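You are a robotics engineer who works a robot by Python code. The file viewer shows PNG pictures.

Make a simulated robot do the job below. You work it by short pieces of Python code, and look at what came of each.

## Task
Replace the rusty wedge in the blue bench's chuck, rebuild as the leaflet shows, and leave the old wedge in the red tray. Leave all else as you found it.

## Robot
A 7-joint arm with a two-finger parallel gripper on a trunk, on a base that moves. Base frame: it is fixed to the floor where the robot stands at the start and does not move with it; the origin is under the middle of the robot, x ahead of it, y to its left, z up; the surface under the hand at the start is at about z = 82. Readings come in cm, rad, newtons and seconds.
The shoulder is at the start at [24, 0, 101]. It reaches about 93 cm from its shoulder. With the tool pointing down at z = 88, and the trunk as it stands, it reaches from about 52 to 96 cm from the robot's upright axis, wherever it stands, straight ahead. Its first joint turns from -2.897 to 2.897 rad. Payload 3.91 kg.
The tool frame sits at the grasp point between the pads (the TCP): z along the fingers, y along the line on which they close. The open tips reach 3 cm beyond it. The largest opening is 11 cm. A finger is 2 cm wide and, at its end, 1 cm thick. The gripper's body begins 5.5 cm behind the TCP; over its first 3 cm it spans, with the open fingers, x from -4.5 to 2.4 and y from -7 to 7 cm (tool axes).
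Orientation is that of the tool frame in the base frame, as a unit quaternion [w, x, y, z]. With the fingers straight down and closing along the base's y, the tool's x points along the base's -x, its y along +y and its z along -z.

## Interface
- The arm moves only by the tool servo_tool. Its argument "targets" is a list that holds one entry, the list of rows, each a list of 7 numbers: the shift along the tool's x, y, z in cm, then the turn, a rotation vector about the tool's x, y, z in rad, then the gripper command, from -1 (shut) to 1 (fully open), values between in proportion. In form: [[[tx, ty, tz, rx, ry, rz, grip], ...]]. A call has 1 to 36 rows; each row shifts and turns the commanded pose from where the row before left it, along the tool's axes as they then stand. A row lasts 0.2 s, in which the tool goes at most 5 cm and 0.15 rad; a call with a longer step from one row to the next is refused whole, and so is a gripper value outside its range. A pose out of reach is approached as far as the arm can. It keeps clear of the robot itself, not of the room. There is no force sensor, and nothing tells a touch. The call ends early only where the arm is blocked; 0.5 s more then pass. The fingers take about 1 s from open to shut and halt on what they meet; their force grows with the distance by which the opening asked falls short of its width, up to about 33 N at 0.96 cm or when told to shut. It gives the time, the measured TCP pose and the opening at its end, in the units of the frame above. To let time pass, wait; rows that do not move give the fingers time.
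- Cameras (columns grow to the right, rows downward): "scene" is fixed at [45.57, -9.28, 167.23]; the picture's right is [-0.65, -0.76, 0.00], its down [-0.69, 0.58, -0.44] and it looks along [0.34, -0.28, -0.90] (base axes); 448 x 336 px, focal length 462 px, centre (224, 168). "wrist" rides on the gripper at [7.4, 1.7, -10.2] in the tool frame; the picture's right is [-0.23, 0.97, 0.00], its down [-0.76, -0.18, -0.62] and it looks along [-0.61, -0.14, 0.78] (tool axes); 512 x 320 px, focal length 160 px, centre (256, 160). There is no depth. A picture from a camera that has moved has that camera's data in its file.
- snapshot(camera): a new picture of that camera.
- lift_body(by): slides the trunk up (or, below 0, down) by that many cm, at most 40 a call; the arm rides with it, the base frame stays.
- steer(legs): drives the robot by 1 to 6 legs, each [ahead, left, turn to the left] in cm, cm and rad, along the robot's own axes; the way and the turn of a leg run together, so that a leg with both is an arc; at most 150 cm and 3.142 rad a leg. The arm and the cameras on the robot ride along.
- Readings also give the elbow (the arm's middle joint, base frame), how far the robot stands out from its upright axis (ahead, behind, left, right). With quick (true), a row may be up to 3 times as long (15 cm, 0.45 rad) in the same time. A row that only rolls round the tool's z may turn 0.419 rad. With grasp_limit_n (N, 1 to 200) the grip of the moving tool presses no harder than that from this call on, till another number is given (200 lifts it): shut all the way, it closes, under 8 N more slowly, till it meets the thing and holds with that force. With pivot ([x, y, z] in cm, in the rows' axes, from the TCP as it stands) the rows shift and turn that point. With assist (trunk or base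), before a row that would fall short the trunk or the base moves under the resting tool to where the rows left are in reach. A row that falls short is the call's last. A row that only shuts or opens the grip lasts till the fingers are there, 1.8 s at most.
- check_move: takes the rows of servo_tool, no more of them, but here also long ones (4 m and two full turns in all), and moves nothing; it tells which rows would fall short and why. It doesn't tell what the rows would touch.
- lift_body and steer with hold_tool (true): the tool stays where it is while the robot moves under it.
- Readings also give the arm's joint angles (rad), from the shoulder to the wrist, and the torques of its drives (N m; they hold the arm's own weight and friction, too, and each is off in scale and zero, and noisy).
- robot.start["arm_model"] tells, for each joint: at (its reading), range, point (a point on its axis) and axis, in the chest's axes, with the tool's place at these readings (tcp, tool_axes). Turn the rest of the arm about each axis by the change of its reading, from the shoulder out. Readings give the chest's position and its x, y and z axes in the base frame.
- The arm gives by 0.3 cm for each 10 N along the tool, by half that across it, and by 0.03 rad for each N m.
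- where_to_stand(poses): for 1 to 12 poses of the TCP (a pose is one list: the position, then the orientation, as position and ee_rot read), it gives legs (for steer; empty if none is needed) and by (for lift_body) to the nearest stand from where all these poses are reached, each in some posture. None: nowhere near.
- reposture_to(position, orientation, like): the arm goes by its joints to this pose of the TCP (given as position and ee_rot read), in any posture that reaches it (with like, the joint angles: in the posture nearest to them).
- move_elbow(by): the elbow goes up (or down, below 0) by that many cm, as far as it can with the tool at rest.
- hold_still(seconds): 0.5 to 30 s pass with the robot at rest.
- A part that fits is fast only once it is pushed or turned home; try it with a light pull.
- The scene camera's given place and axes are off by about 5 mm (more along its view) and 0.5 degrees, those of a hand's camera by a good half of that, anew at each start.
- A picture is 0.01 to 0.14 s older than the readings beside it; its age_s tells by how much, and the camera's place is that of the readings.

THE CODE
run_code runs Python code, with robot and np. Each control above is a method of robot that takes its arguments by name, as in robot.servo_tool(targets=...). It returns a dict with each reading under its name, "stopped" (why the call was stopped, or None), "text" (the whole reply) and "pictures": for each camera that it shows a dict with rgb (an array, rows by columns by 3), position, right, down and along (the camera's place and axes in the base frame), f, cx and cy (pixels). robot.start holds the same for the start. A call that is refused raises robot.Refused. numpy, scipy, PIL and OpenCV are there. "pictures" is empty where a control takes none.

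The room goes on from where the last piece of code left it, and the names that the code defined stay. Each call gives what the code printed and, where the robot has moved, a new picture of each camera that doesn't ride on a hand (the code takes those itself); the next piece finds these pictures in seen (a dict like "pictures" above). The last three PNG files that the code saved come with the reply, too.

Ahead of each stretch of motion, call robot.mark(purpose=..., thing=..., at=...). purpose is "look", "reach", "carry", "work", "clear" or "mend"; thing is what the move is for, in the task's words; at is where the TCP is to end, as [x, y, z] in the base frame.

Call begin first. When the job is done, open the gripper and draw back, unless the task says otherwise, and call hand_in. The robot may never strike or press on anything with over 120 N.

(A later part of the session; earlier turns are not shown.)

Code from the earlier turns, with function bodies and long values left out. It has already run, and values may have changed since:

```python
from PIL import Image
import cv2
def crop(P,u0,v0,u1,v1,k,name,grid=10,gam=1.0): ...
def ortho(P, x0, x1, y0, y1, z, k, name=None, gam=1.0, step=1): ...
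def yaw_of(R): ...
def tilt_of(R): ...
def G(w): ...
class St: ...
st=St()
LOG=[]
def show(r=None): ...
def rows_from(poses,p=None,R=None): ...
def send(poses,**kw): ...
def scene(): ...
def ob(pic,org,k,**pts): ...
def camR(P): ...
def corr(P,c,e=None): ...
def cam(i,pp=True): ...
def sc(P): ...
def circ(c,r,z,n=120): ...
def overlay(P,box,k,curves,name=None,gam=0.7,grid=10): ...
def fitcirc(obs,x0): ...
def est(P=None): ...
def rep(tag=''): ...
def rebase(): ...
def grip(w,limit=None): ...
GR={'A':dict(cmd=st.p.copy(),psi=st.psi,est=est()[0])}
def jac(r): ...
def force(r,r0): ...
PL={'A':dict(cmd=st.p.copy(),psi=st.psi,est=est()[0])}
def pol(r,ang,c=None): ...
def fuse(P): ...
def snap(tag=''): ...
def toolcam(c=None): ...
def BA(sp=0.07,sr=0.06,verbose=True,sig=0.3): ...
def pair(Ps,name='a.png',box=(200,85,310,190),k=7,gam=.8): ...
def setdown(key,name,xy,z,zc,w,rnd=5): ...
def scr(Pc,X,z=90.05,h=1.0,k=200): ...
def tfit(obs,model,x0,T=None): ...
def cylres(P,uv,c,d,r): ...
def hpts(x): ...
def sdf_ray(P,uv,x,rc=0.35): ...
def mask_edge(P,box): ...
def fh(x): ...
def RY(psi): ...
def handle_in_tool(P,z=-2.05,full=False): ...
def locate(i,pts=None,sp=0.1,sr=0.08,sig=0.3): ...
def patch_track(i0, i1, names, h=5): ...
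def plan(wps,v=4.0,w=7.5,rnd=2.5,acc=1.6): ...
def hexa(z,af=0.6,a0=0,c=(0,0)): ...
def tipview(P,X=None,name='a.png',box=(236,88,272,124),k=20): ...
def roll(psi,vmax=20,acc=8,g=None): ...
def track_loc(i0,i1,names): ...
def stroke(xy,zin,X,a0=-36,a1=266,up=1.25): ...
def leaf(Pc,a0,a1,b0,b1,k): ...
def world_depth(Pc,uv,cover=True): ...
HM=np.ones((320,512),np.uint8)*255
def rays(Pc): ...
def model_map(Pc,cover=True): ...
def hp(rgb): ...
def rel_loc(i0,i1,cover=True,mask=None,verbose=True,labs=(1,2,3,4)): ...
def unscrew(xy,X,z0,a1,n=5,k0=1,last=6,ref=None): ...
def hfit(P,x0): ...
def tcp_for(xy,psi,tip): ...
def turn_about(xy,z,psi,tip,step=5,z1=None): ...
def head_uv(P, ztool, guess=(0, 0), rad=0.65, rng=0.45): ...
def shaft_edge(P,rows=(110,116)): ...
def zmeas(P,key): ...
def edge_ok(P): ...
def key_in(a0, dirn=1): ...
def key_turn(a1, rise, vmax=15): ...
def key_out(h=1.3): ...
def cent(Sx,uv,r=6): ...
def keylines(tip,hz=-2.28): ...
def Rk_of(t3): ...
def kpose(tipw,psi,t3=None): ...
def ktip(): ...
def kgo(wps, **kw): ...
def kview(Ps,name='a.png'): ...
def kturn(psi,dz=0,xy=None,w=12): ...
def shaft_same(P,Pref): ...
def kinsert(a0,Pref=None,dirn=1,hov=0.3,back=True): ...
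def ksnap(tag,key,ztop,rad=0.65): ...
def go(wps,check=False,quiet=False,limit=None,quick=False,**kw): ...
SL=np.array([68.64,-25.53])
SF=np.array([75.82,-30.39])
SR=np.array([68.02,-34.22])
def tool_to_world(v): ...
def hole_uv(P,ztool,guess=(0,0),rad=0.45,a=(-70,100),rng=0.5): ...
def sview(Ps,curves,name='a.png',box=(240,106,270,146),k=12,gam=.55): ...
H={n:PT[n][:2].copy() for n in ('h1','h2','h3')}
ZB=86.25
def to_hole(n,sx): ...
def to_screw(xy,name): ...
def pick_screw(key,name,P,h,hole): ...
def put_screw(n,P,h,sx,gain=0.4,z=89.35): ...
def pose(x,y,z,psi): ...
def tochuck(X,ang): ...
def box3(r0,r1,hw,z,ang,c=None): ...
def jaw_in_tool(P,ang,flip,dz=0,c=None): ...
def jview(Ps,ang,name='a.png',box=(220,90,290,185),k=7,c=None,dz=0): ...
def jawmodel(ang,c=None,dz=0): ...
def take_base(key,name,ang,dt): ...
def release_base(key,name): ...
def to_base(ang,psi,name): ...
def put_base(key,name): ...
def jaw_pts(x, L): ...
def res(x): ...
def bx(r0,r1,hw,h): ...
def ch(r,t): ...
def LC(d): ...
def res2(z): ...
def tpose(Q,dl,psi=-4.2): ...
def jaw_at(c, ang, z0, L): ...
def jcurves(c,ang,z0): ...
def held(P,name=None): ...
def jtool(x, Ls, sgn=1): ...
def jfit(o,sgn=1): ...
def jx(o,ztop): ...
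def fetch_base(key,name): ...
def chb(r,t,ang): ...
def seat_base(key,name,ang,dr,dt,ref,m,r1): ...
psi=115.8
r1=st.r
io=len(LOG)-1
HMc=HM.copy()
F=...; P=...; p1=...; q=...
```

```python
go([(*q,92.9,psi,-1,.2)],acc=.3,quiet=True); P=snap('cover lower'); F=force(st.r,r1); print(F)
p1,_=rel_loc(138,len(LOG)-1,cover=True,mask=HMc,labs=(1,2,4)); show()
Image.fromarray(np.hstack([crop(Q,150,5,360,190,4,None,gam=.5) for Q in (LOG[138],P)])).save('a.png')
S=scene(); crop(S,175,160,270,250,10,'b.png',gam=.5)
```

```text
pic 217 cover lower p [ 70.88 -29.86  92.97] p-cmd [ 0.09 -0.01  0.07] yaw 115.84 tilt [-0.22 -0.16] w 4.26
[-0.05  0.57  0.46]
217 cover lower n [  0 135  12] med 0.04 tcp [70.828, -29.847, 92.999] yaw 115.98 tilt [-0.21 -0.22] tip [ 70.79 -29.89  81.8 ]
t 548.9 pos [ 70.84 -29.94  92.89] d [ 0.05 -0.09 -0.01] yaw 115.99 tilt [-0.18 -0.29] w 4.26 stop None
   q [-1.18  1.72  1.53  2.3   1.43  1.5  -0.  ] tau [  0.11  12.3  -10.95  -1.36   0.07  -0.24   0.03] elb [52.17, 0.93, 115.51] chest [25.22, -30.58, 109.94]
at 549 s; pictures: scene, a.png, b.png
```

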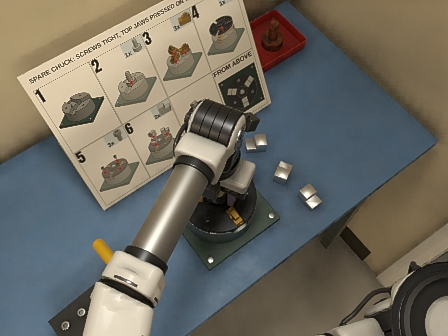

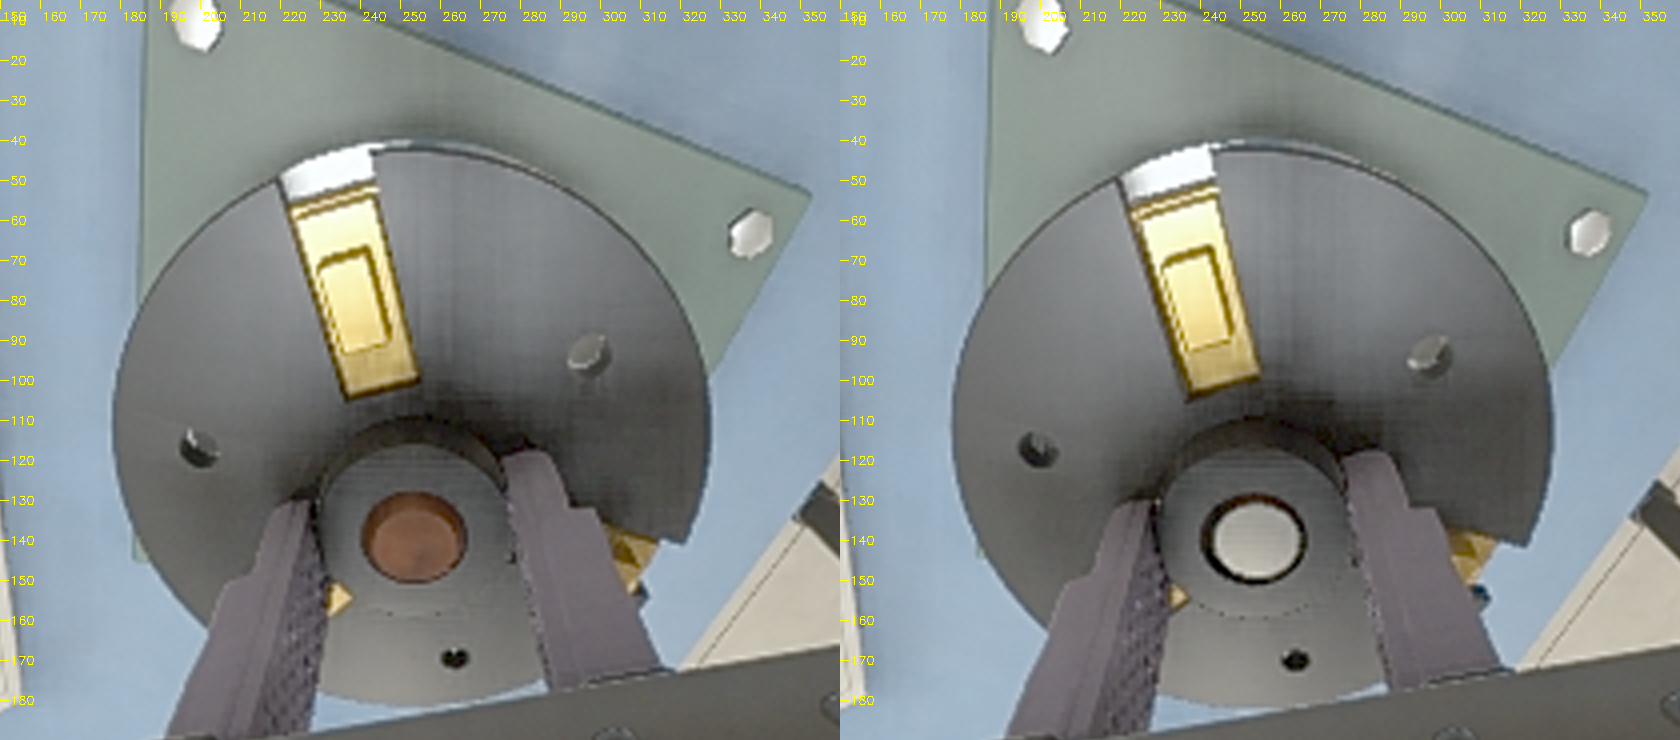

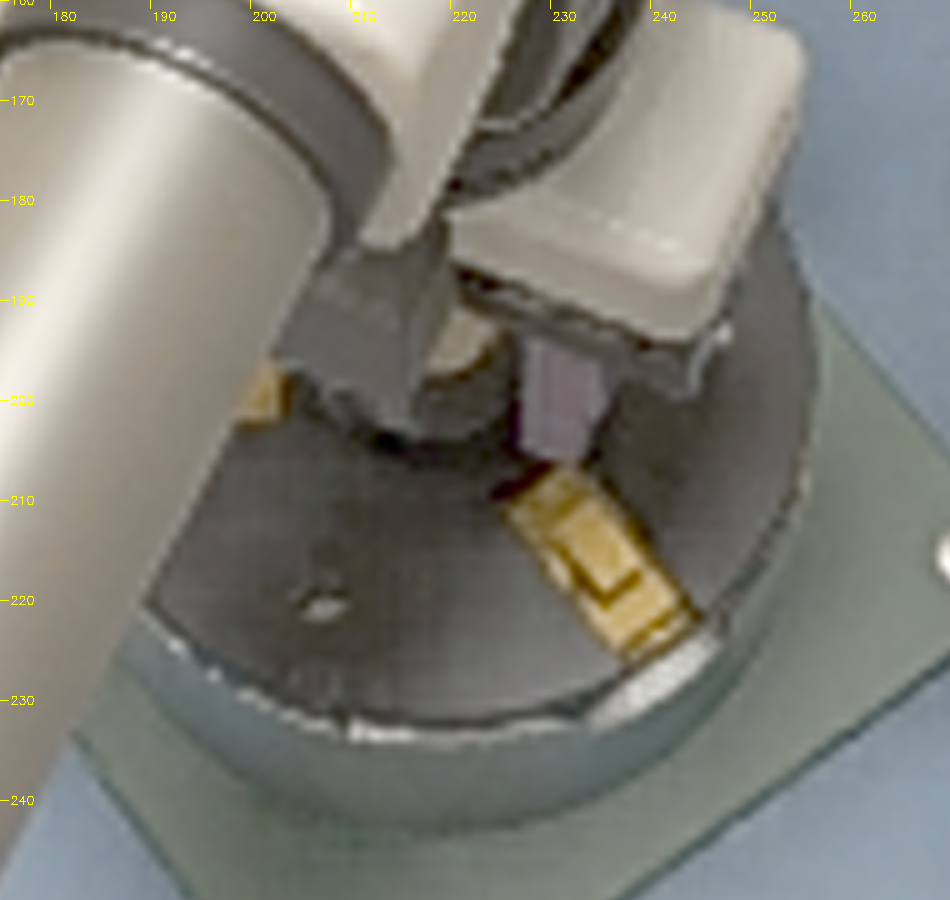

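```python
q=q+[-0.07,-0.03]
go([(*q,92.7,psi,-1,.15),(*q,92.35,psi,-1,.2)],acc=.3,rnd=.05,quiet=True); P=snap('cover seated'); F=force(st.r,r1); print(F)
p1,_=rel_loc(138,len(LOG)-1,cover=True,mask=HMc,labs=(1,2,4))
Image.fromarray(np.hstack([crop(Q,180,35,320,185,6,None,gam=.5) for Q in (LOG[138],P)])).save('a.png')
```

```text
pic 218 cover seated p [ 70.73 -29.88  92.56] p-cmd [ 0.02 -0.    0.21] yaw 115.87 tilt [ 0.19 -0.05] w 4.26
[1.82 1.45 6.3 ]
218 cover seated n [  0 142  13] med 0.04 tcp [70.704, -29.916, 92.631] yaw 116.05 tilt [ 0.2  -0.05] tip [ 70.74 -29.93  81.43]
at 550 s; pictures: scene, a.png
```

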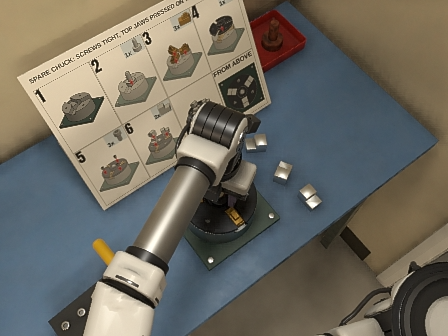

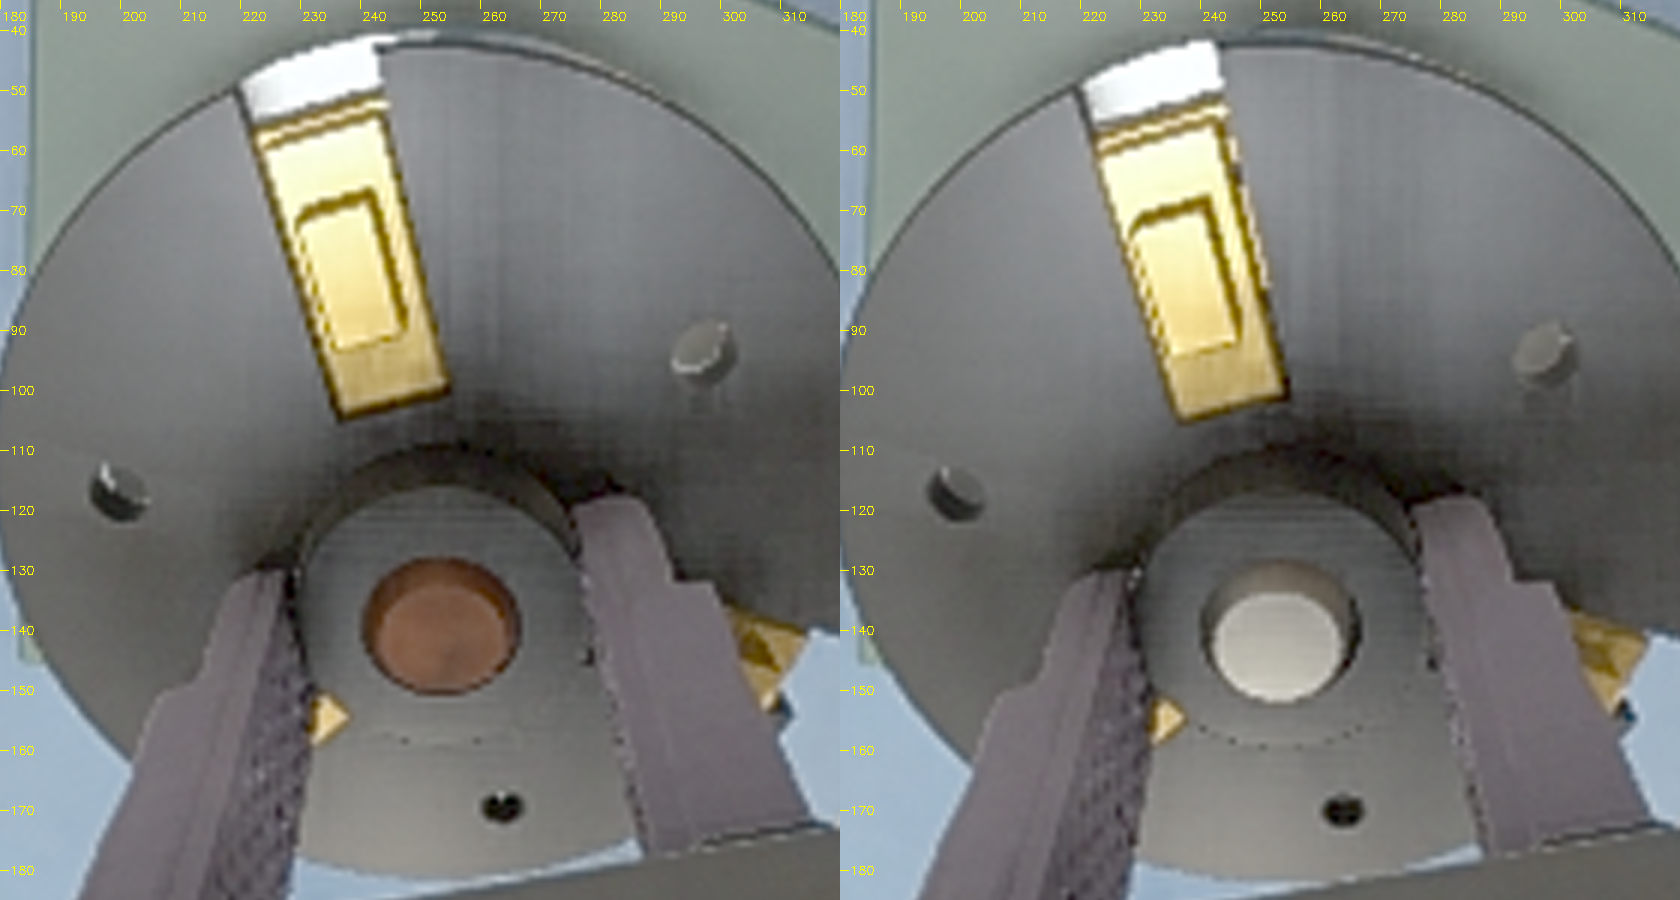

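```python
print(H,ZB,SL,SR,SF)
rel_loc(138,146,cover=True,mask=HMc,labs=(1,2,4))
ims=[]
for i,z in ((146,88.6),(138,89.3),(218,89.3)):
    row=[]
    for s_ in (SL,SR,SF):
        o=ortho(cam(i),s_[0]-1,s_[0]+1,s_[1]-1,s_[1]+1,z,150,None,gam=.5); cv2.circle(o,(150,150),68,(255,0,0),1); cv2.drawMarker(o,(150,150),(255,0,0),cv2.MARKER_CROSS,10,1); row.append(o)
    ims.append(np.hstack([r[:299,:299] for r in row]))
Image.fromarray(np.vstack(ims)).save('a.png')
```

```text
{'h1': array([70.5 , -2.66]), 'h2': array([70.42,  0.34]), 'h3': array([70.37,  3.37])} 86.25 [ 68.64 -25.53] [ 68.02 -34.22] [ 75.82 -30.39]
146 above c n [ 0 63] med 0.06 tcp [72.777, -34.079, 96.615] yaw 115.76 tilt [-0.25 -0.12] tip [ 72.73 -34.1   85.41]
at 550 s; pictures: a.png
```

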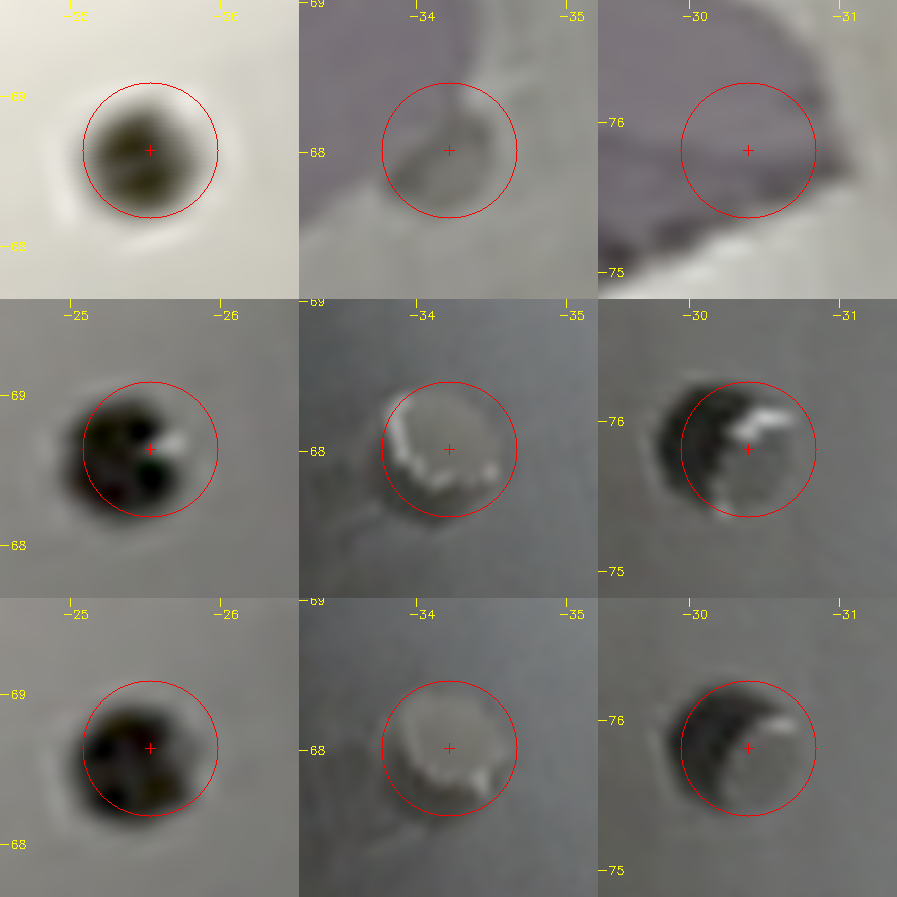

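```python
for k in ('h1','h2','h3'): print(k,PL[k],LOG[PL[k]['pic']+1]['tag'],LOG[PL[k]['pic']+1]['p'])
print({k:v for k,v in GR.items() if 'h' in v})
robot.mark(purpose='clear',thing='cover',at=[*st.p[:2],97])
grip(5.3); P=snap('cover released'); icr=len(LOG)-1
def to_block(n):
    c=H[n]; robot.mark(purpose='reach',thing='cover screw',at=[*c,89.55])
    go([(*st.p[:2],97,st.psi,st.g,2.0),(70.2,-15,102.5,91.25,G(2.8)),(*c,102.5,91.25,G(2.6)),(*c,91.0,91.25,G(2.6),1.5)],rnd=[2,4,2.5 if n!='h3' else 4],quiet=True)
    P=snap('above '+n); h,s=head_uv(P,P['p'][2]-87.05); print(h,s); return P,h
P,h=to_block('h1')
sview([P],lambda Q:[circ(h,.65,h[2])],box=(232,100,278,146),k=14)
```

```text
h1 {'cmd': array([70.54, -2.76, 89.4 ]), 'est': array([70.44, -2.74, 89.49]), 'pic': 133} released h1 [70.46 -2.74 89.49]
h2 {'cmd': array([70.49,  0.4 , 89.35]), 'est': array([70.53,  0.32, 89.52]), 'pic': 126} released h2 [70.56  0.33 89.52]
h3 {'cmd': array([70.44,  3.29, 89.25]), 'est': array([70.49,  3.38, 89.62]), 'pic': 119} released h3 [70.52  3.37 89.49]
{'sR': {'cmd': array([ 67.95, -34.02,  92.48]), 'est': array([ 67.97, -34.04,  92.58]), 'pic': 123, 'h': array([0.45, 0.13, 2.01])}, 'sF': {'cmd': array([ 75.78, -30.35,  92.85]), 'est': array([ 75.82, -30.42,  92.84]), 'pic': 130, 'h': array([-0.03,  0.13,  2.26])}}
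pic 219 cover released p [ 70.76 -29.97  92.59] p-cmd [ 0.04 -0.09  0.24] yaw 115.83 tilt [ 0.05 -0.06] w 5.24
pic 220 above h1 p [70.21 -2.75 91.03] p-cmd [-0.28 -0.09  0.03] yaw 91.28 tilt [ 0.19 -0.09] w 2.64
[-0.05 -0.31  3.98] 0.9421640208273578
at 555 s; pictures: scene, a.png
```

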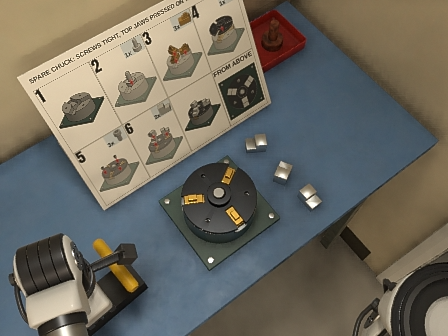

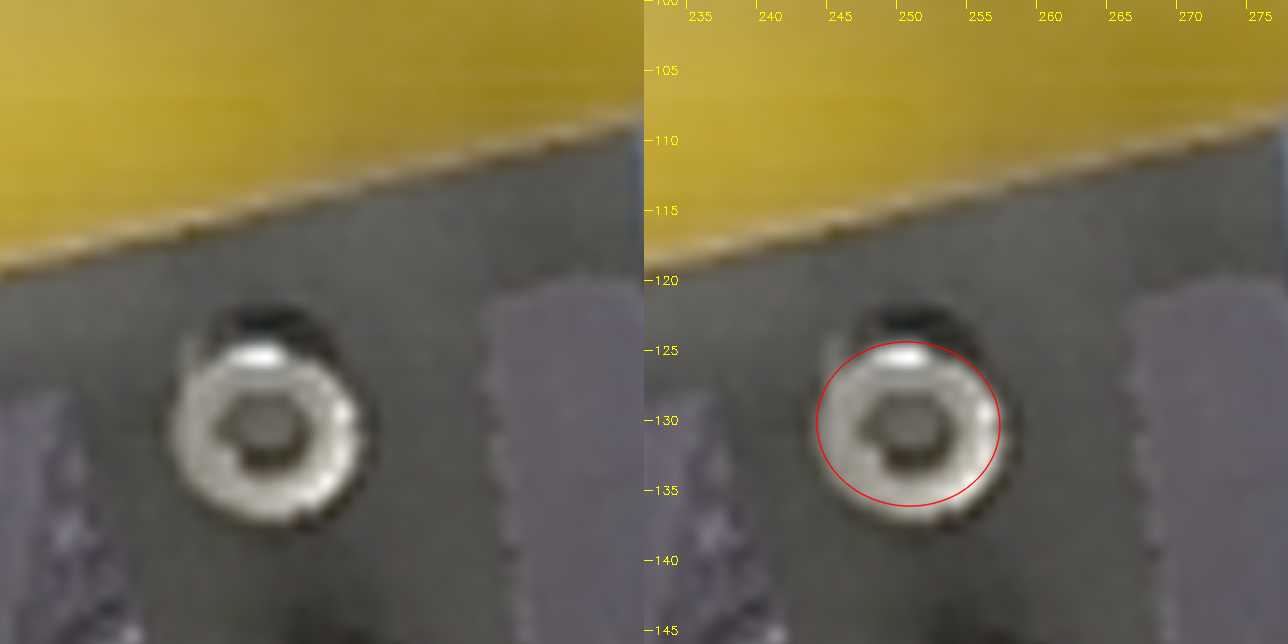

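```python
def take_screw(n,P,h):
    xy=st.p[:2]+tool_to_world(h[:2]+[-0.03,0.03]); z=st.p[2]-(P['p'][2]-89.52)
    go([(*xy,z+.7,91.25,G(2.3),.6),(*xy,z,91.25,G(2.0),.35)],acc=.5,rnd=.2,quiet=True); r0=st.r
    Po=snap('open at '+n); h2,s=head_uv(Po,Po['p'][2]-87.05); print('head',h2,s)
    return Po,h2,r0
Po,h2,r0=take_screw('h1',P,h)
sview([Po],lambda Q:[circ(h2,.65,h2[2])],box=(232,110,278,156),k=14)
```

```text
pic 221 open at h1 p [70.59 -2.64 89.51] p-cmd [-0.18 -0.06  0.02] yaw 91.15 tilt [ 0.07 -0.16] w 2.46
head [-0.11  0.09  2.46] 0.7707724358981589
at 556 s; pictures: scene, a.png
```

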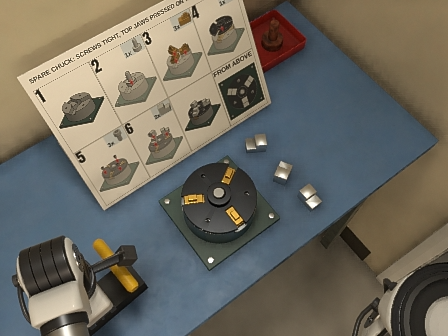

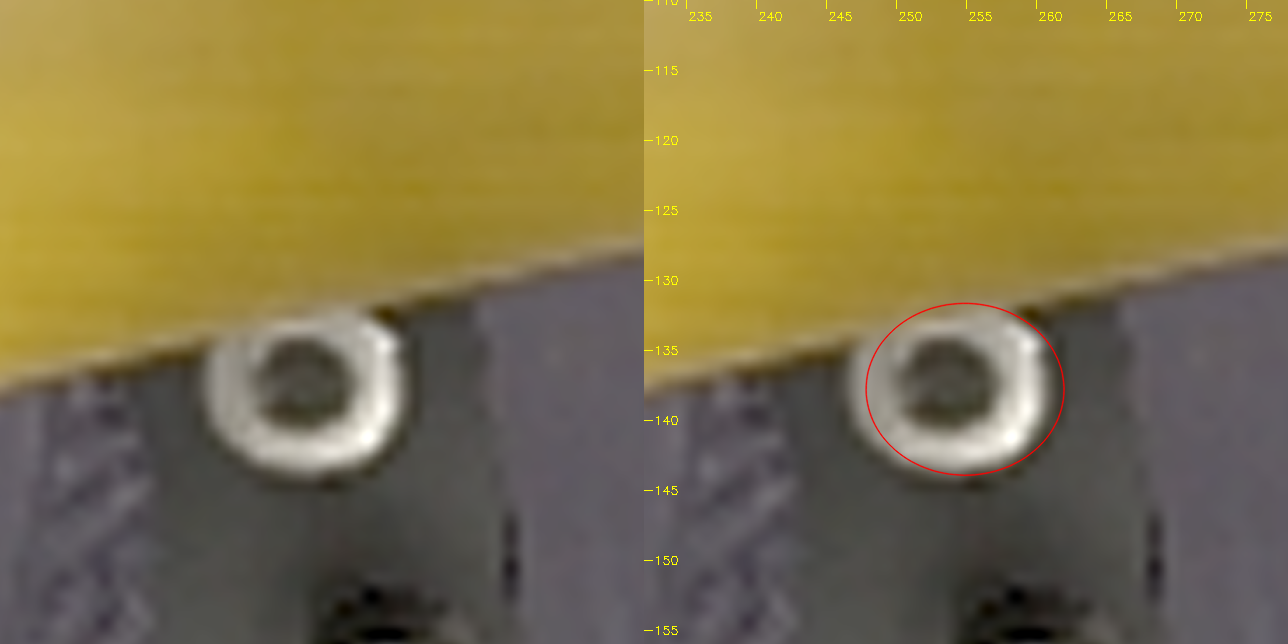

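```python
def carry_screw(n,xy,name,r0):
    grip(None); P1=snap(n+' gripped'); print('F',force(st.r,r0))
    robot.mark(purpose='carry',thing='cover screw',at=[*xy,93.0])
    p=st.p.copy()
    go([(*p[:2],p[2]+1.5,91.25,-1,.6),(*p[:2],103.2,91.25,-1,2.2),(70.5,-15,103.2,91.25,-1),(*xy,99,91.25,-1),(*xy,94.3,91.25,-1,1.0)],rnd=[.5,2.5 if n!='h3' else 4,4,2.5],v=3.2,acc=1.0,quiet=True)
    P=snap('screw over '+name); h,s=head_uv(P,2.46); print('head',h,s)
    return P1,P,h
P1,P,h=carry_screw('h1',SF+[0,0.1],'SF',r0); r1=st.r
zt=P['p'][2]-89.3
sview([P],lambda Q:[circ(h,.65,h[2]),circ(h,.4,4.45),circ((0,0),.45,zt)],box=(236,108,272,150),k=18)
```

```text
pic 222 h1 gripped p [70.61 -2.64 89.53] p-cmd [-0.17 -0.07  0.04] yaw 91.14 tilt [ 0.09 -0.16] w 1.17
F [ 0.49 -0.16  0.68]
pic 223 screw over SF p [ 75.84 -30.17  94.55] p-cmd [0.02 0.12 0.25] yaw 91.10 tilt [ 0.12 -0.09] w 1.16
head [-0.03 -0.07  2.46] 0.7342206307309943
at 562 s; pictures: scene, a.png
```

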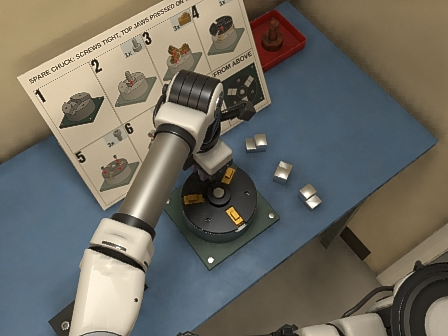

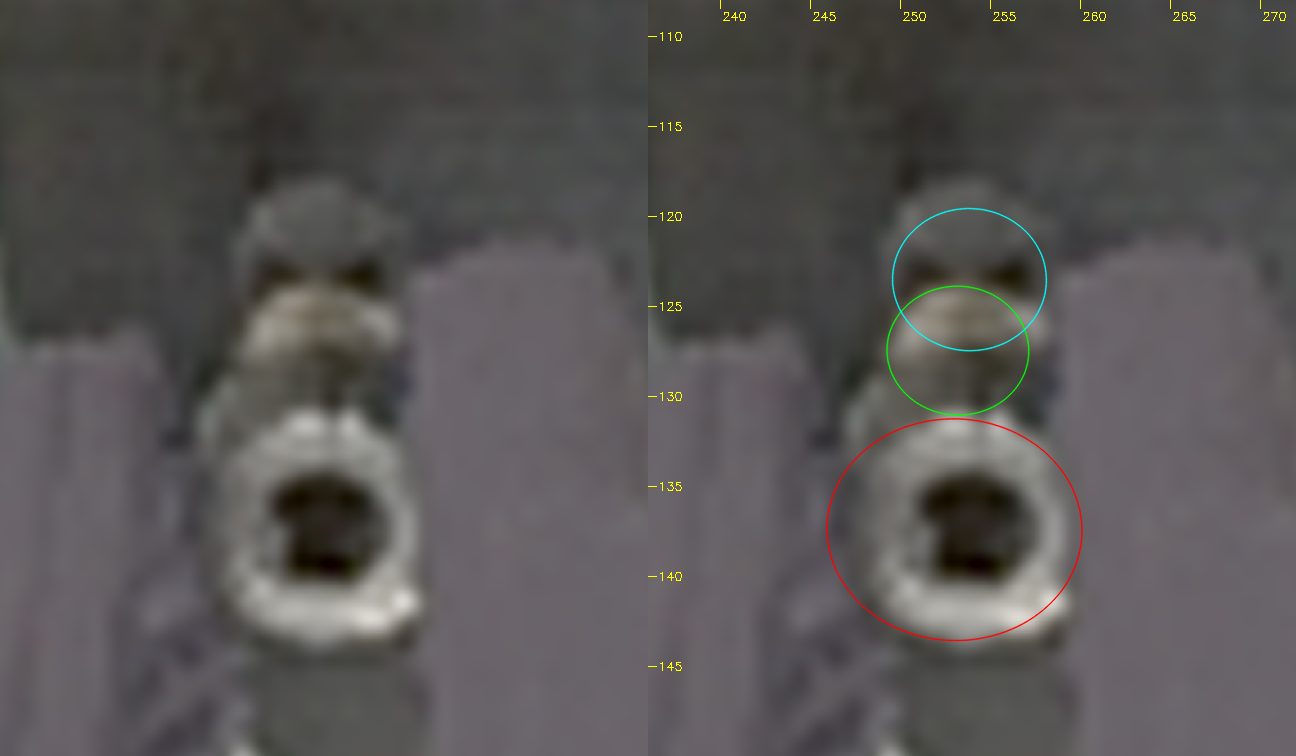

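```python
for i in range(112,135): print(i,LOG[i]['tag'],np.round(LOG[i]['p'],2),LOG[i]['w'])
p0,R0_=rel_loc(130,130); p1,R1_=rel_loc(130,223); p2,_=rel_loc(131,131); rel_loc(131,223)
sview([LOG[130],LOG[131]],lambda Q:[circ((-.05,0),.65,2.26)],box=(236,108,272,150),k=11)
print(hole_uv(P,zt,a=(-60,90)))
```

```text
112 key parked [70.54 -8.44 93.37] 1.82
113 key released [70.57 -8.41 93.35] 3.57
114 above sL [ 68.59 -25.55  94.19] 2.58
115 sL gripped [ 68.63 -25.56  92.76] 1.16
116 sL lifted [ 68.69 -25.35  93.76] 1.15
117 over h3 [70.35  3.16 91.07] 1.15
118 in h3 [70.48  3.39 89.64] 1.15
119 in h3 [70.49  3.38 89.62] 1.15
120 released h3 [70.52  3.37 89.49] 2.37
121 above right cover screw [ 68.15 -34.32  94.62] 2.58
122 open at sR [ 67.97 -34.04  92.58] 2.06
123 sR gripped [ 67.97 -34.04  92.58] 1.17
124 sR lifted [ 68.05 -34.09  93.46] 1.17
125 over h2 [70.33  0.33 91.37] 1.17
126 in h2 [70.53  0.32 89.52] 1.17
127 released h2 [70.56  0.33 89.52] 2.34
128 above far cover screw [ 75.84 -30.46  94.25] 2.54
129 open at sF [ 75.8  -30.46  92.83] 2.04
130 sF gripped [ 75.82 -30.42  92.84] 1.19
131 sF lifted [ 75.9  -30.34  93.92] 1.18
132 over h1 [70.43 -2.67 91.16] 1.18
133 in h1 [70.44 -2.74 89.49] 1.18
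134 released h1 [70.46 -2.74 89.49] 2.37
130 sF gripped n [  0 136  12  44] med 0.0 tcp [75.819, -30.425, 92.844] yaw 91.47 tilt [-0.01  0.3 ] tip [ 75.82 -30.37  81.64]
223 screw over SF n [  0 113  12  41] med 0.06 tcp [75.807, -30.144, 94.517] yaw 91.12 tilt [ 0.09 -0.05] tip [ 75.82 -30.15  83.32]
131 sF lifted n [  0 151  12  43] med 0.01 tcp [75.896, -30.339, 93.916] yaw 91.45 tilt [0.06 0.03] tip [ 75.91 -30.33  82.72]
223 screw over SF n [  0 135  13  43] med 0.06 tcp [75.81, -30.138, 94.538] yaw 91.06 tilt [ 0.08 -0.26] tip [ 75.83 -30.19  83.34]
(array([-0.2 , -0.04,  5.25]), np.float64(0.3175364873042611))
at 562 s; pictures: a.png
```

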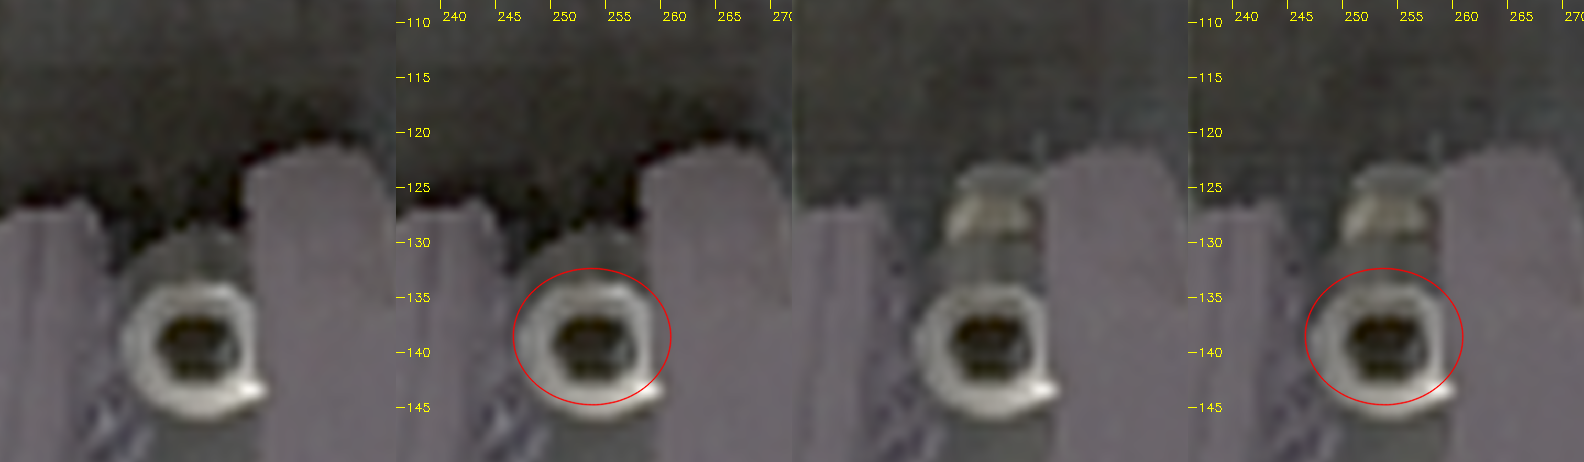

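```python
def drop_in(dxy,ref,name,P,zt=93.0):
    xy=st.p[:2]+dxy; dz=st.p[2]-P['p'][2]
    go([(*xy,94.1+dz,91.25,-1,.3),(*xy,93.45+dz,91.25,-1,.25)],rnd=.1,acc=.3,quiet=True); Pa=snap('entering '+name); F=force(st.r,r1); print(F); pa,_=rel_loc(ref,len(LOG)-1)
    if F[2]>3.0: return [Pa],False
    go([(*xy,zt+dz-.08,91.25,-1,.2)],acc=.3,quiet=True); Pb=snap('in '+name); F=force(st.r,r1); print(F); pb,_=rel_loc(ref,len(LOG)-1)
    return [Pa,Pb],True
Ps,ok=drop_in([0.02,-0.18],130,'SF',P)
sview(Ps,lambda Q:[circ((-.07,0),.65,2.46)],box=(236,108,272,150),k=11)
```

```text
pic 224 entering SF p [ 75.88 -30.51  93.33] p-cmd [ 0.04 -0.04  0.13] yaw 91.08 tilt [ 0.14 -0.03] w 1.16
[-0.65  0.17  1.32]
224 entering SF n [  0 123  13  42] med 0.06 tcp [75.837, -30.466, 93.351] yaw 91.07 tilt [ 0.12 -0.09] tip [ 75.86 -30.48  82.15]
pic 225 in SF p [ 75.81 -30.49  93.12] p-cmd [-0.03 -0.02  0.46] yaw 91.12 tilt [ 0.2  -0.16] w 1.16
[-0.73  1.17 11.84]
225 in SF n [  0 123  12  44] med 0.06 tcp [75.807, -30.504, 93.188] yaw 91.05 tilt [ 0.17 -0.15] tip [ 75.84 -30.53  81.99]
at 565 s; pictures: scene, a.png
```

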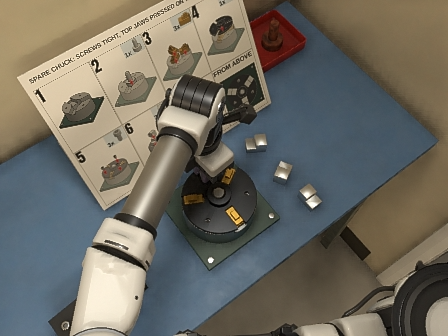

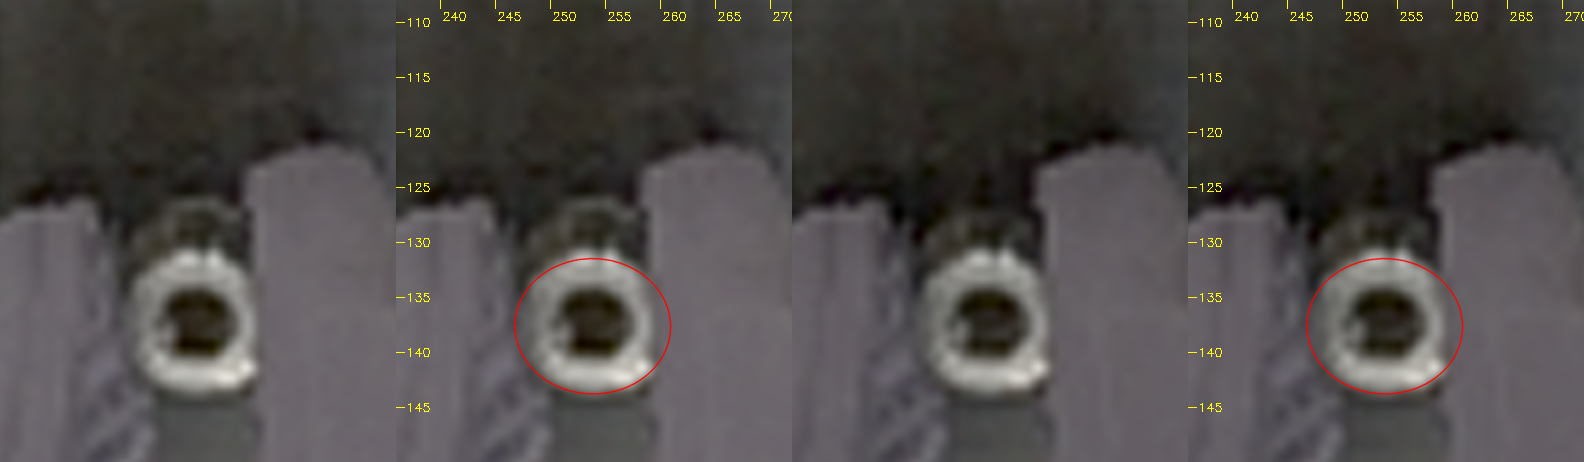

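```python
robot.mark(purpose='clear',thing='cover screw',at=[*st.p[:2],97])
go([(*st.p[:2],st.p[2]+0.3,91.25,-1)],v=.3,acc=.5,quiet=True); grip(2.5); Pr=snap('released SF'); pr,Rr=rel_loc(130,len(LOG)-1)
rel_loc(130,129); rel_loc(130,128)
ims=[]
for i in (128,129,len(LOG)-1):
    ims.append(overlay(cam(i),(238,110,270,150),14,[circ(SF,.65,90.57),circ(SF,.65,89.77)],gam=.55))
Image.fromarray(np.hstack(ims)).save('a.png')
```

```text
pic 226 released SF p [ 75.82 -30.55  92.98] p-cmd [-0.02 -0.08  0.01] yaw 91.15 tilt [ 0.21 -0.13] w 2.46
226 released SF n [  0 130  12  41] med 0.06 tcp [75.797, -30.508, 93.093] yaw 91.06 tilt [ 0.22 -0.08] tip [ 75.84 -30.52  81.89]
129 open at sF n [  0 132  12  45] med 0.05 tcp [75.899, -30.424, 92.859] yaw 91.50 tilt [0.09 0.27] tip [ 75.92 -30.37  81.66]
128 above far cover screw n [  0 113  12  39] med 0.05 tcp [75.829, -30.478, 94.408] yaw 91.53 tilt [0.01 0.3 ] tip [ 75.83 -30.42  83.21]
at 566 s; pictures: scene, a.png
```

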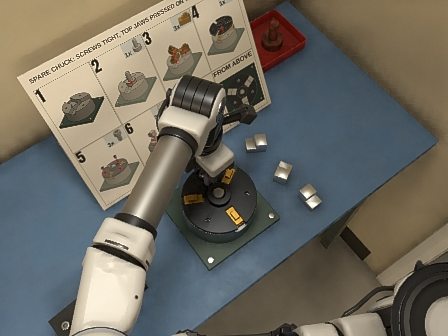

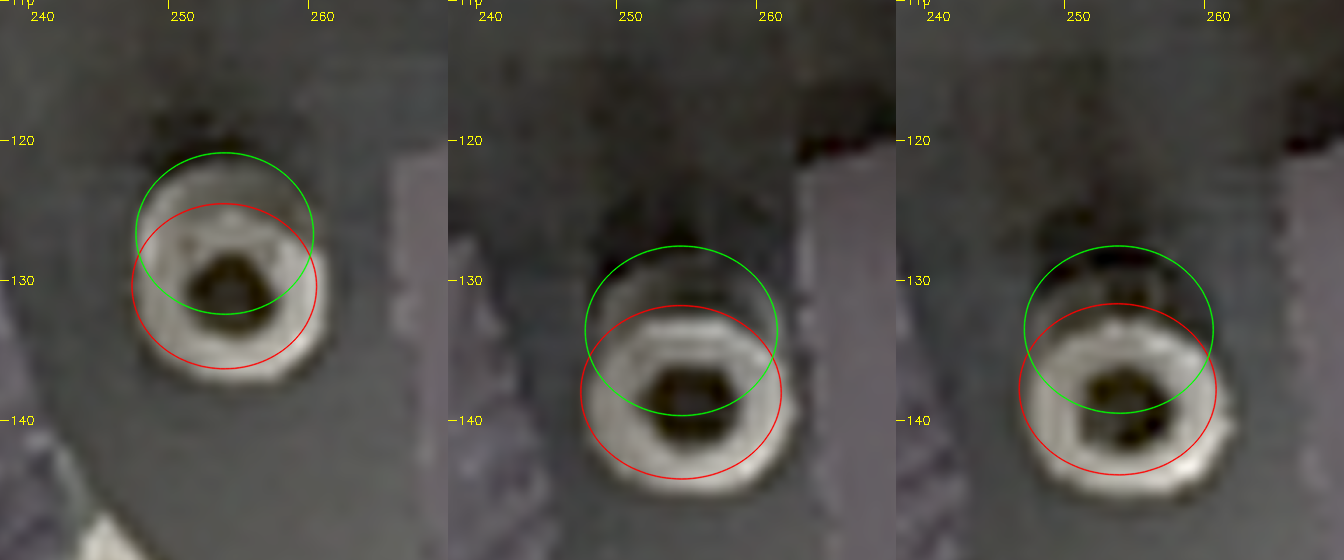

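```python
P,h=to_block('h2')
Po,h2,r0=take_screw('h2',P,h)
sview([P,Po],lambda Q:[circ(h2,.65,h2[2])],box=(236,112,274,152),k=10)
```

```text
pic 227 above h2 p [70.46  0.35 90.94] p-cmd [ 0.04  0.01 -0.06] yaw 91.49 tilt [0.11 0.14] w 2.59
[ 0.03 -0.13  3.89] 0.9499999999999998
pic 228 open at h2 p [70.53  0.23 89.47] p-cmd [ 0.01 -0.11 -0.11] yaw 91.49 tilt [0.01 0.11] w 1.98
head [-0.03 -0.03  2.42] 0.9499999999999998
at 572 s; pictures: scene, a.png
```

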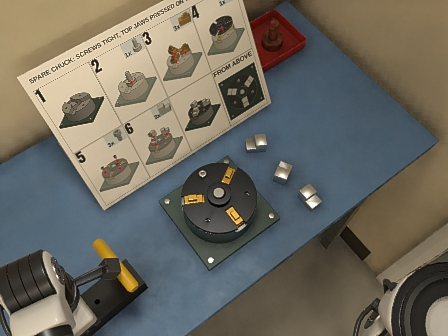

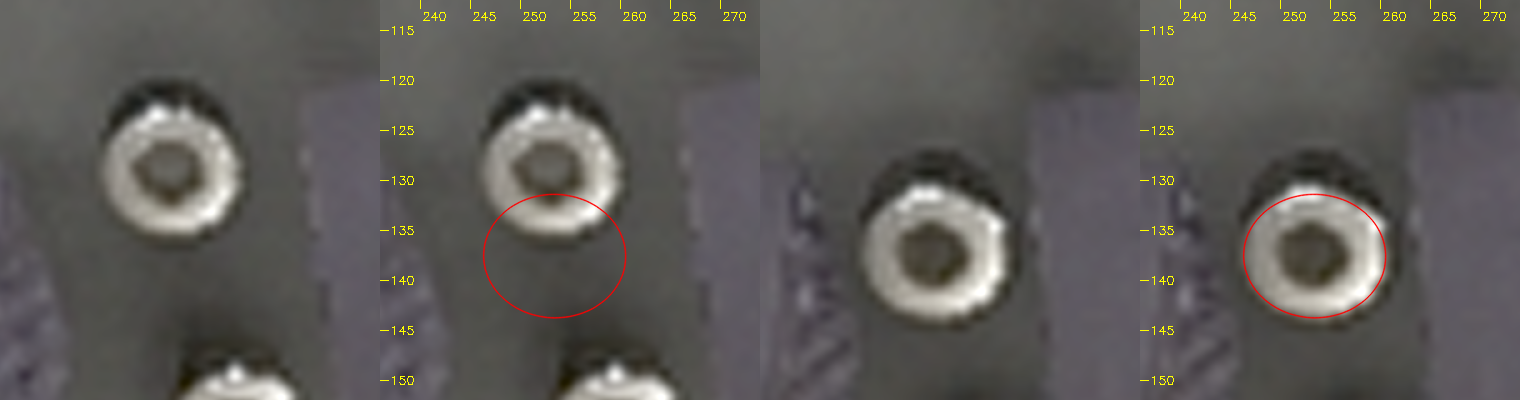

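```python
P1,P,h=carry_screw('h2',SR+[0,0.0],'SR',r0); r1=st.r; ii=len(LOG)-1
zt=P['p'][2]-89.3
sview([P],lambda Q:[circ(h,.65,h[2]),circ(h,.4,4.45),circ((0,0),.45,zt)],box=(236,108,272,150),k=18)
p0,R0_=rel_loc(121,121); h0,s0=head_uv(LOG[121],p0[2]-90.57); X0=p0+R0_.apply(h0); print(h0,s0,X0)
p1,R1_=rel_loc(121,ii); print(p1+R1_.apply(h), X0-(p1+R1_.apply(h)))
```

```text
pic 229 h2 gripped p [70.53  0.24 89.47] p-cmd [ 0.01 -0.11 -0.11] yaw 91.49 tilt [0.01 0.1 ] w 1.16
F [ 0.75 -0.27  0.04]
pic 230 screw over SR p [ 67.97 -34.17  94.27] p-cmd [-0.05  0.05 -0.03] yaw 91.55 tilt [ 0.07 -0.01] w 1.16
head [-0.05 -0.09  2.46] 0.7812317351173061
121 above right cover screw n [  0 112  11  10] med 0.01 tcp [68.151, -34.32, 94.622] yaw 91.42 tilt [-0.11  0.01] tip [ 68.13 -34.32  83.42]
[-0.29  0.09  4.05] 0.8330047412560972 [ 68.05 -34.03  90.57]
230 screw over SR n [  0 108  10   6] med 0.03 tcp [67.98, -34.192, 94.45] yaw 91.52 tilt [0.11 0.11] tip [ 68.   -34.17  83.25]
[ 68.07 -34.13  91.99] [-0.03  0.1  -1.42]
at 578 s; pictures: scene, a.png
```

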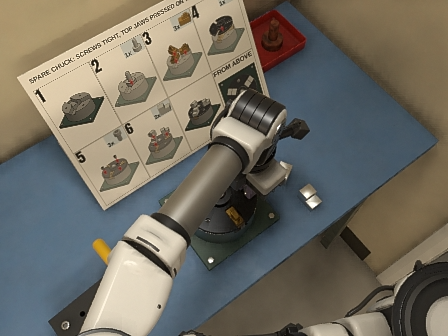

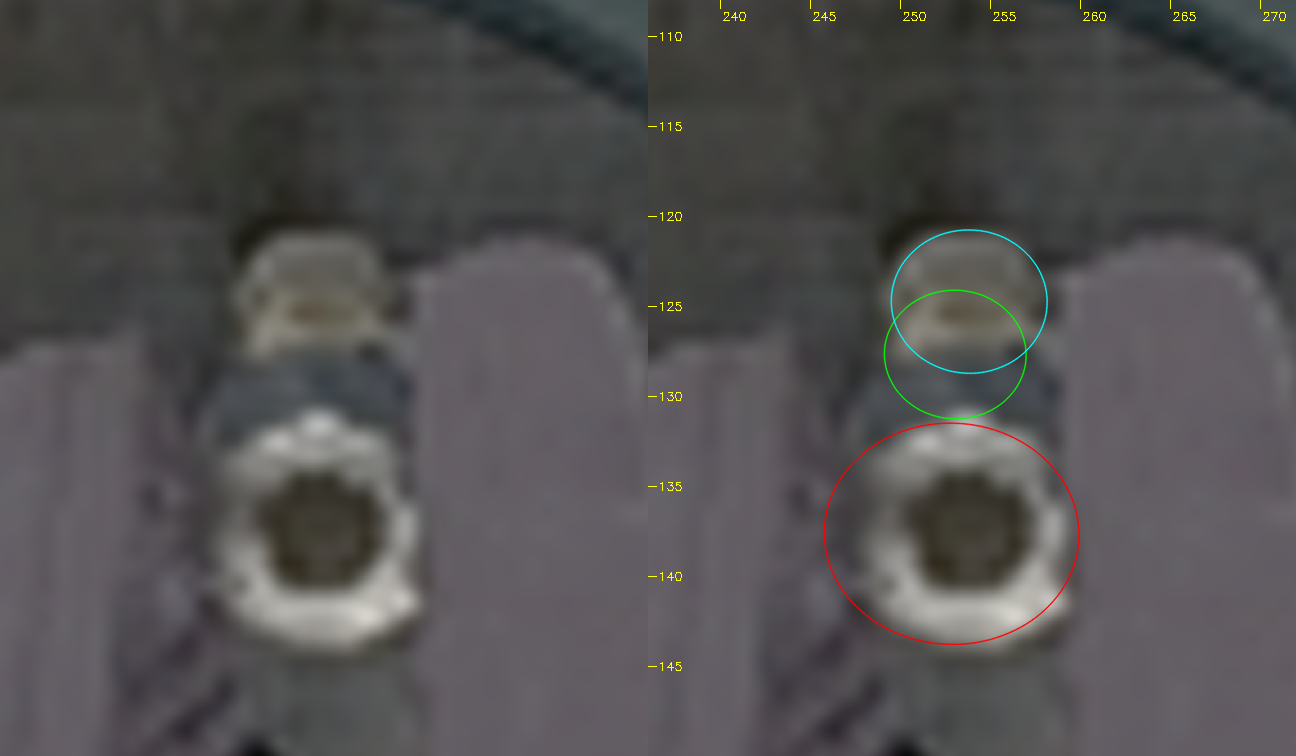

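```python
def let_go(name,ref,xy):
    robot.mark(purpose='clear',thing='cover screw',at=[*st.p[:2],97])
    grip(2.5); Pr=snap('released '+name); pr,Rr=rel_loc(ref,len(LOG)-1)
    h,s=head_uv(Pr,pr[2]-90.57); print('head',h,s,pr+Rr.apply(h))
    ims=[overlay(cam(i),(238,110,270,150),14,[circ(xy,.65,90.57),circ(xy,.65,89.77)],gam=.55) for i in (ref,len(LOG)-1)]
    Image.fromarray(np.hstack(ims)).save('b.png')
Ps,ok=drop_in([0.04,0.05],121,'SR',P,zt=93.05)
sview(Ps,lambda Q:[circ((-.07,0),.65,2.46)],box=(236,108,272,150),k=11)
if ok and Ps[-1]['pv'][2]<93.35: let_go('SR',121,SR)
```

```text
pic 231 entering SR p [ 68.09 -34.24  93.64] p-cmd [ 0.03 -0.07  0.16] yaw 91.47 tilt [-0.03 -0.02] w 1.16
[ 0.44 -0.5  -0.6 ]
231 entering SR n [  0 116  10   8] med 0.04 tcp [68.062, -34.28, 93.82] yaw 91.47 tilt [0.07 0.11] tip [ 68.08 -34.26  82.62]
pic 232 in SR p [ 67.93 -34.17  93.02] p-cmd [-0.13 -0.    0.02] yaw 91.52 tilt [-0.08  0.18] w 1.16
[-0.89  0.57 -1.38]
232 in SR n [  0 113  14   9] med 0.06 tcp [68.02, -34.184, 93.2] yaw 91.51 tilt [-0.02  0.21] tip [ 68.02 -34.14  82.  ]
pic 233 released SR p [ 68.11 -34.2   93.17] p-cmd [ 0.05 -0.03  0.17] yaw 91.60 tilt [-0.04  0.16] w 2.52
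233 released SR n [  0 116  11   9] med 0.05 tcp [68.152, -34.198, 93.262] yaw 91.51 tilt [-0.02  0.25] tip [ 68.15 -34.15  82.06]
head [-0.23  0.09  2.69] 0.9499999999999998 [ 68.06 -33.96  90.57]
at 581 s; pictures: scene, a.png, b.png
```

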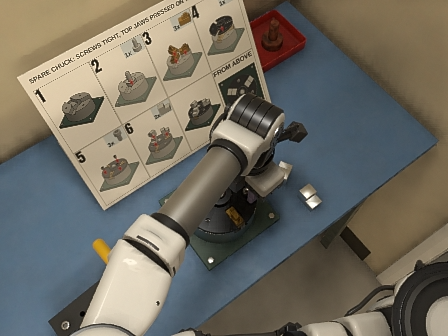

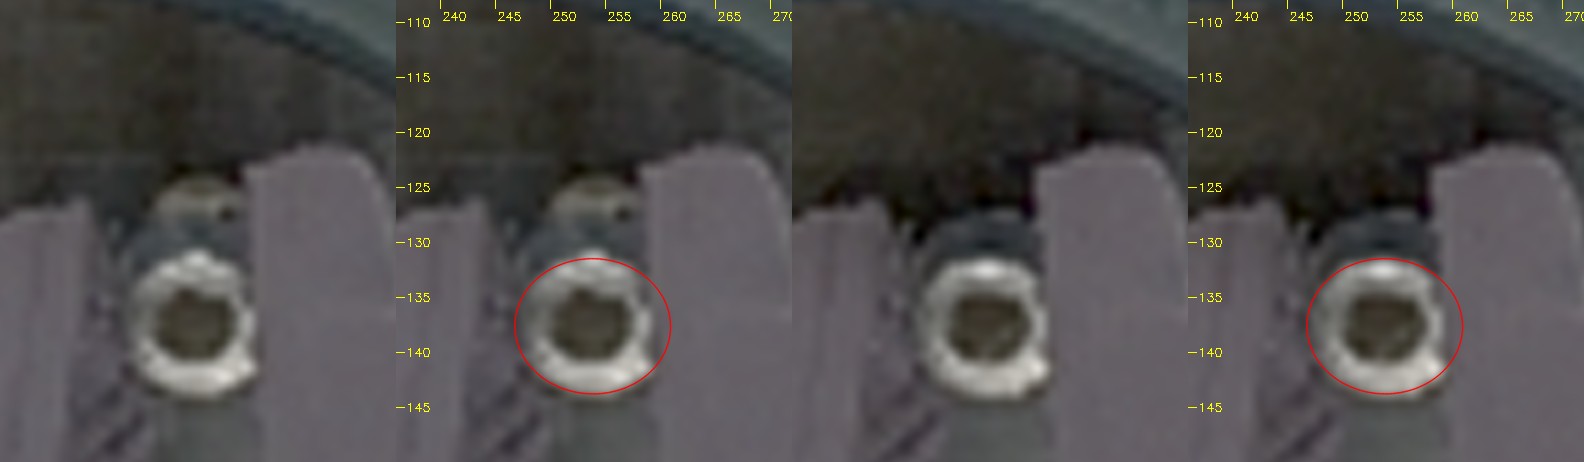

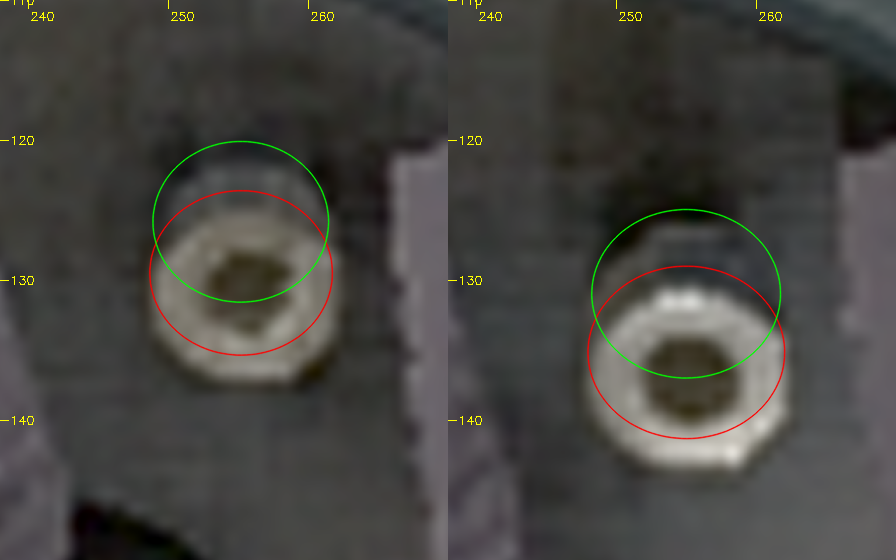

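```python
P,h=to_block('h3')
Po,h2,r0=take_screw('h3',P,h)
sview([P,Po],lambda Q:[circ(h2,.65,h2[2])],box=(236,112,274,152),k=10,name='b.png')
if abs(h2[0])<.25 and abs(h2[1])<.2 and Po['p'][2]<89.68:
    P1,P,h=carry_screw('h3',SL+[0,0.05],'SL',r0); r1=st.r; ii=len(LOG)-1
    zt=P['p'][2]-89.3
    sview([P],lambda Q:[circ(h,.65,h[2]),circ(h,.4,4.45),circ((0,0),.45,zt)],box=(236,108,272,150),k=18)
    p0,R0_=rel_loc(114,114); h0,s0=head_uv(LOG[114],p0[2]-90.57); X0=p0+R0_.apply(h0); print(h0,s0,X0)
    p1,R1_=rel_loc(114,ii); print(p1+R1_.apply(h), X0-(p1+R1_.apply(h)))
```

```text
pic 234 above h3 p [70.35  3.43 90.99] p-cmd [-0.02  0.06 -0.01] yaw 91.18 tilt [-0.23  0.15] w 2.63
[-0.03 -0.27  3.94] 0.9499999999999998
pic 235 open at h3 p [70.49  3.49 89.61] p-cmd [-0.12  0.05  0.08] yaw 91.34 tilt [-0.11 -0.13] w 2.03
head [ 0.01 -0.09  2.56] 0.9499999999999998
pic 236 h3 gripped p [70.49  3.49 89.62] p-cmd [-0.12  0.05  0.08] yaw 91.34 tilt [-0.09 -0.13] w 1.16
F [ 0.22 -0.29  1.81]
pic 237 screw over SL p [ 68.71 -25.63  94.56] p-cmd [ 0.07 -0.15  0.26] yaw 91.29 tilt [-0.14 -0.02] w 1.16
head [ 0.07 -0.07  2.46] 0.8964685936998649
114 above sL n [  0 101   2  58] med 0.01 tcp [68.589, -25.553, 94.191] yaw 91.40 tilt [-0.05  0.16] tip [ 68.58 -25.52  82.99]
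[-0.11 -0.01  3.62] 0.8638815378557251 [ 68.59 -25.43  90.57]
237 screw over SL n [ 0 99  2 61] med 0.07 tcp [68.633, -25.664, 94.456] yaw 91.28 tilt [-0.16 -0.13] tip [ 68.6  -25.69  83.26]
[ 68.7  -25.74  92.  ] [-0.1   0.31 -1.43]
at 593 s; pictures: scene, b.png, a.png
```

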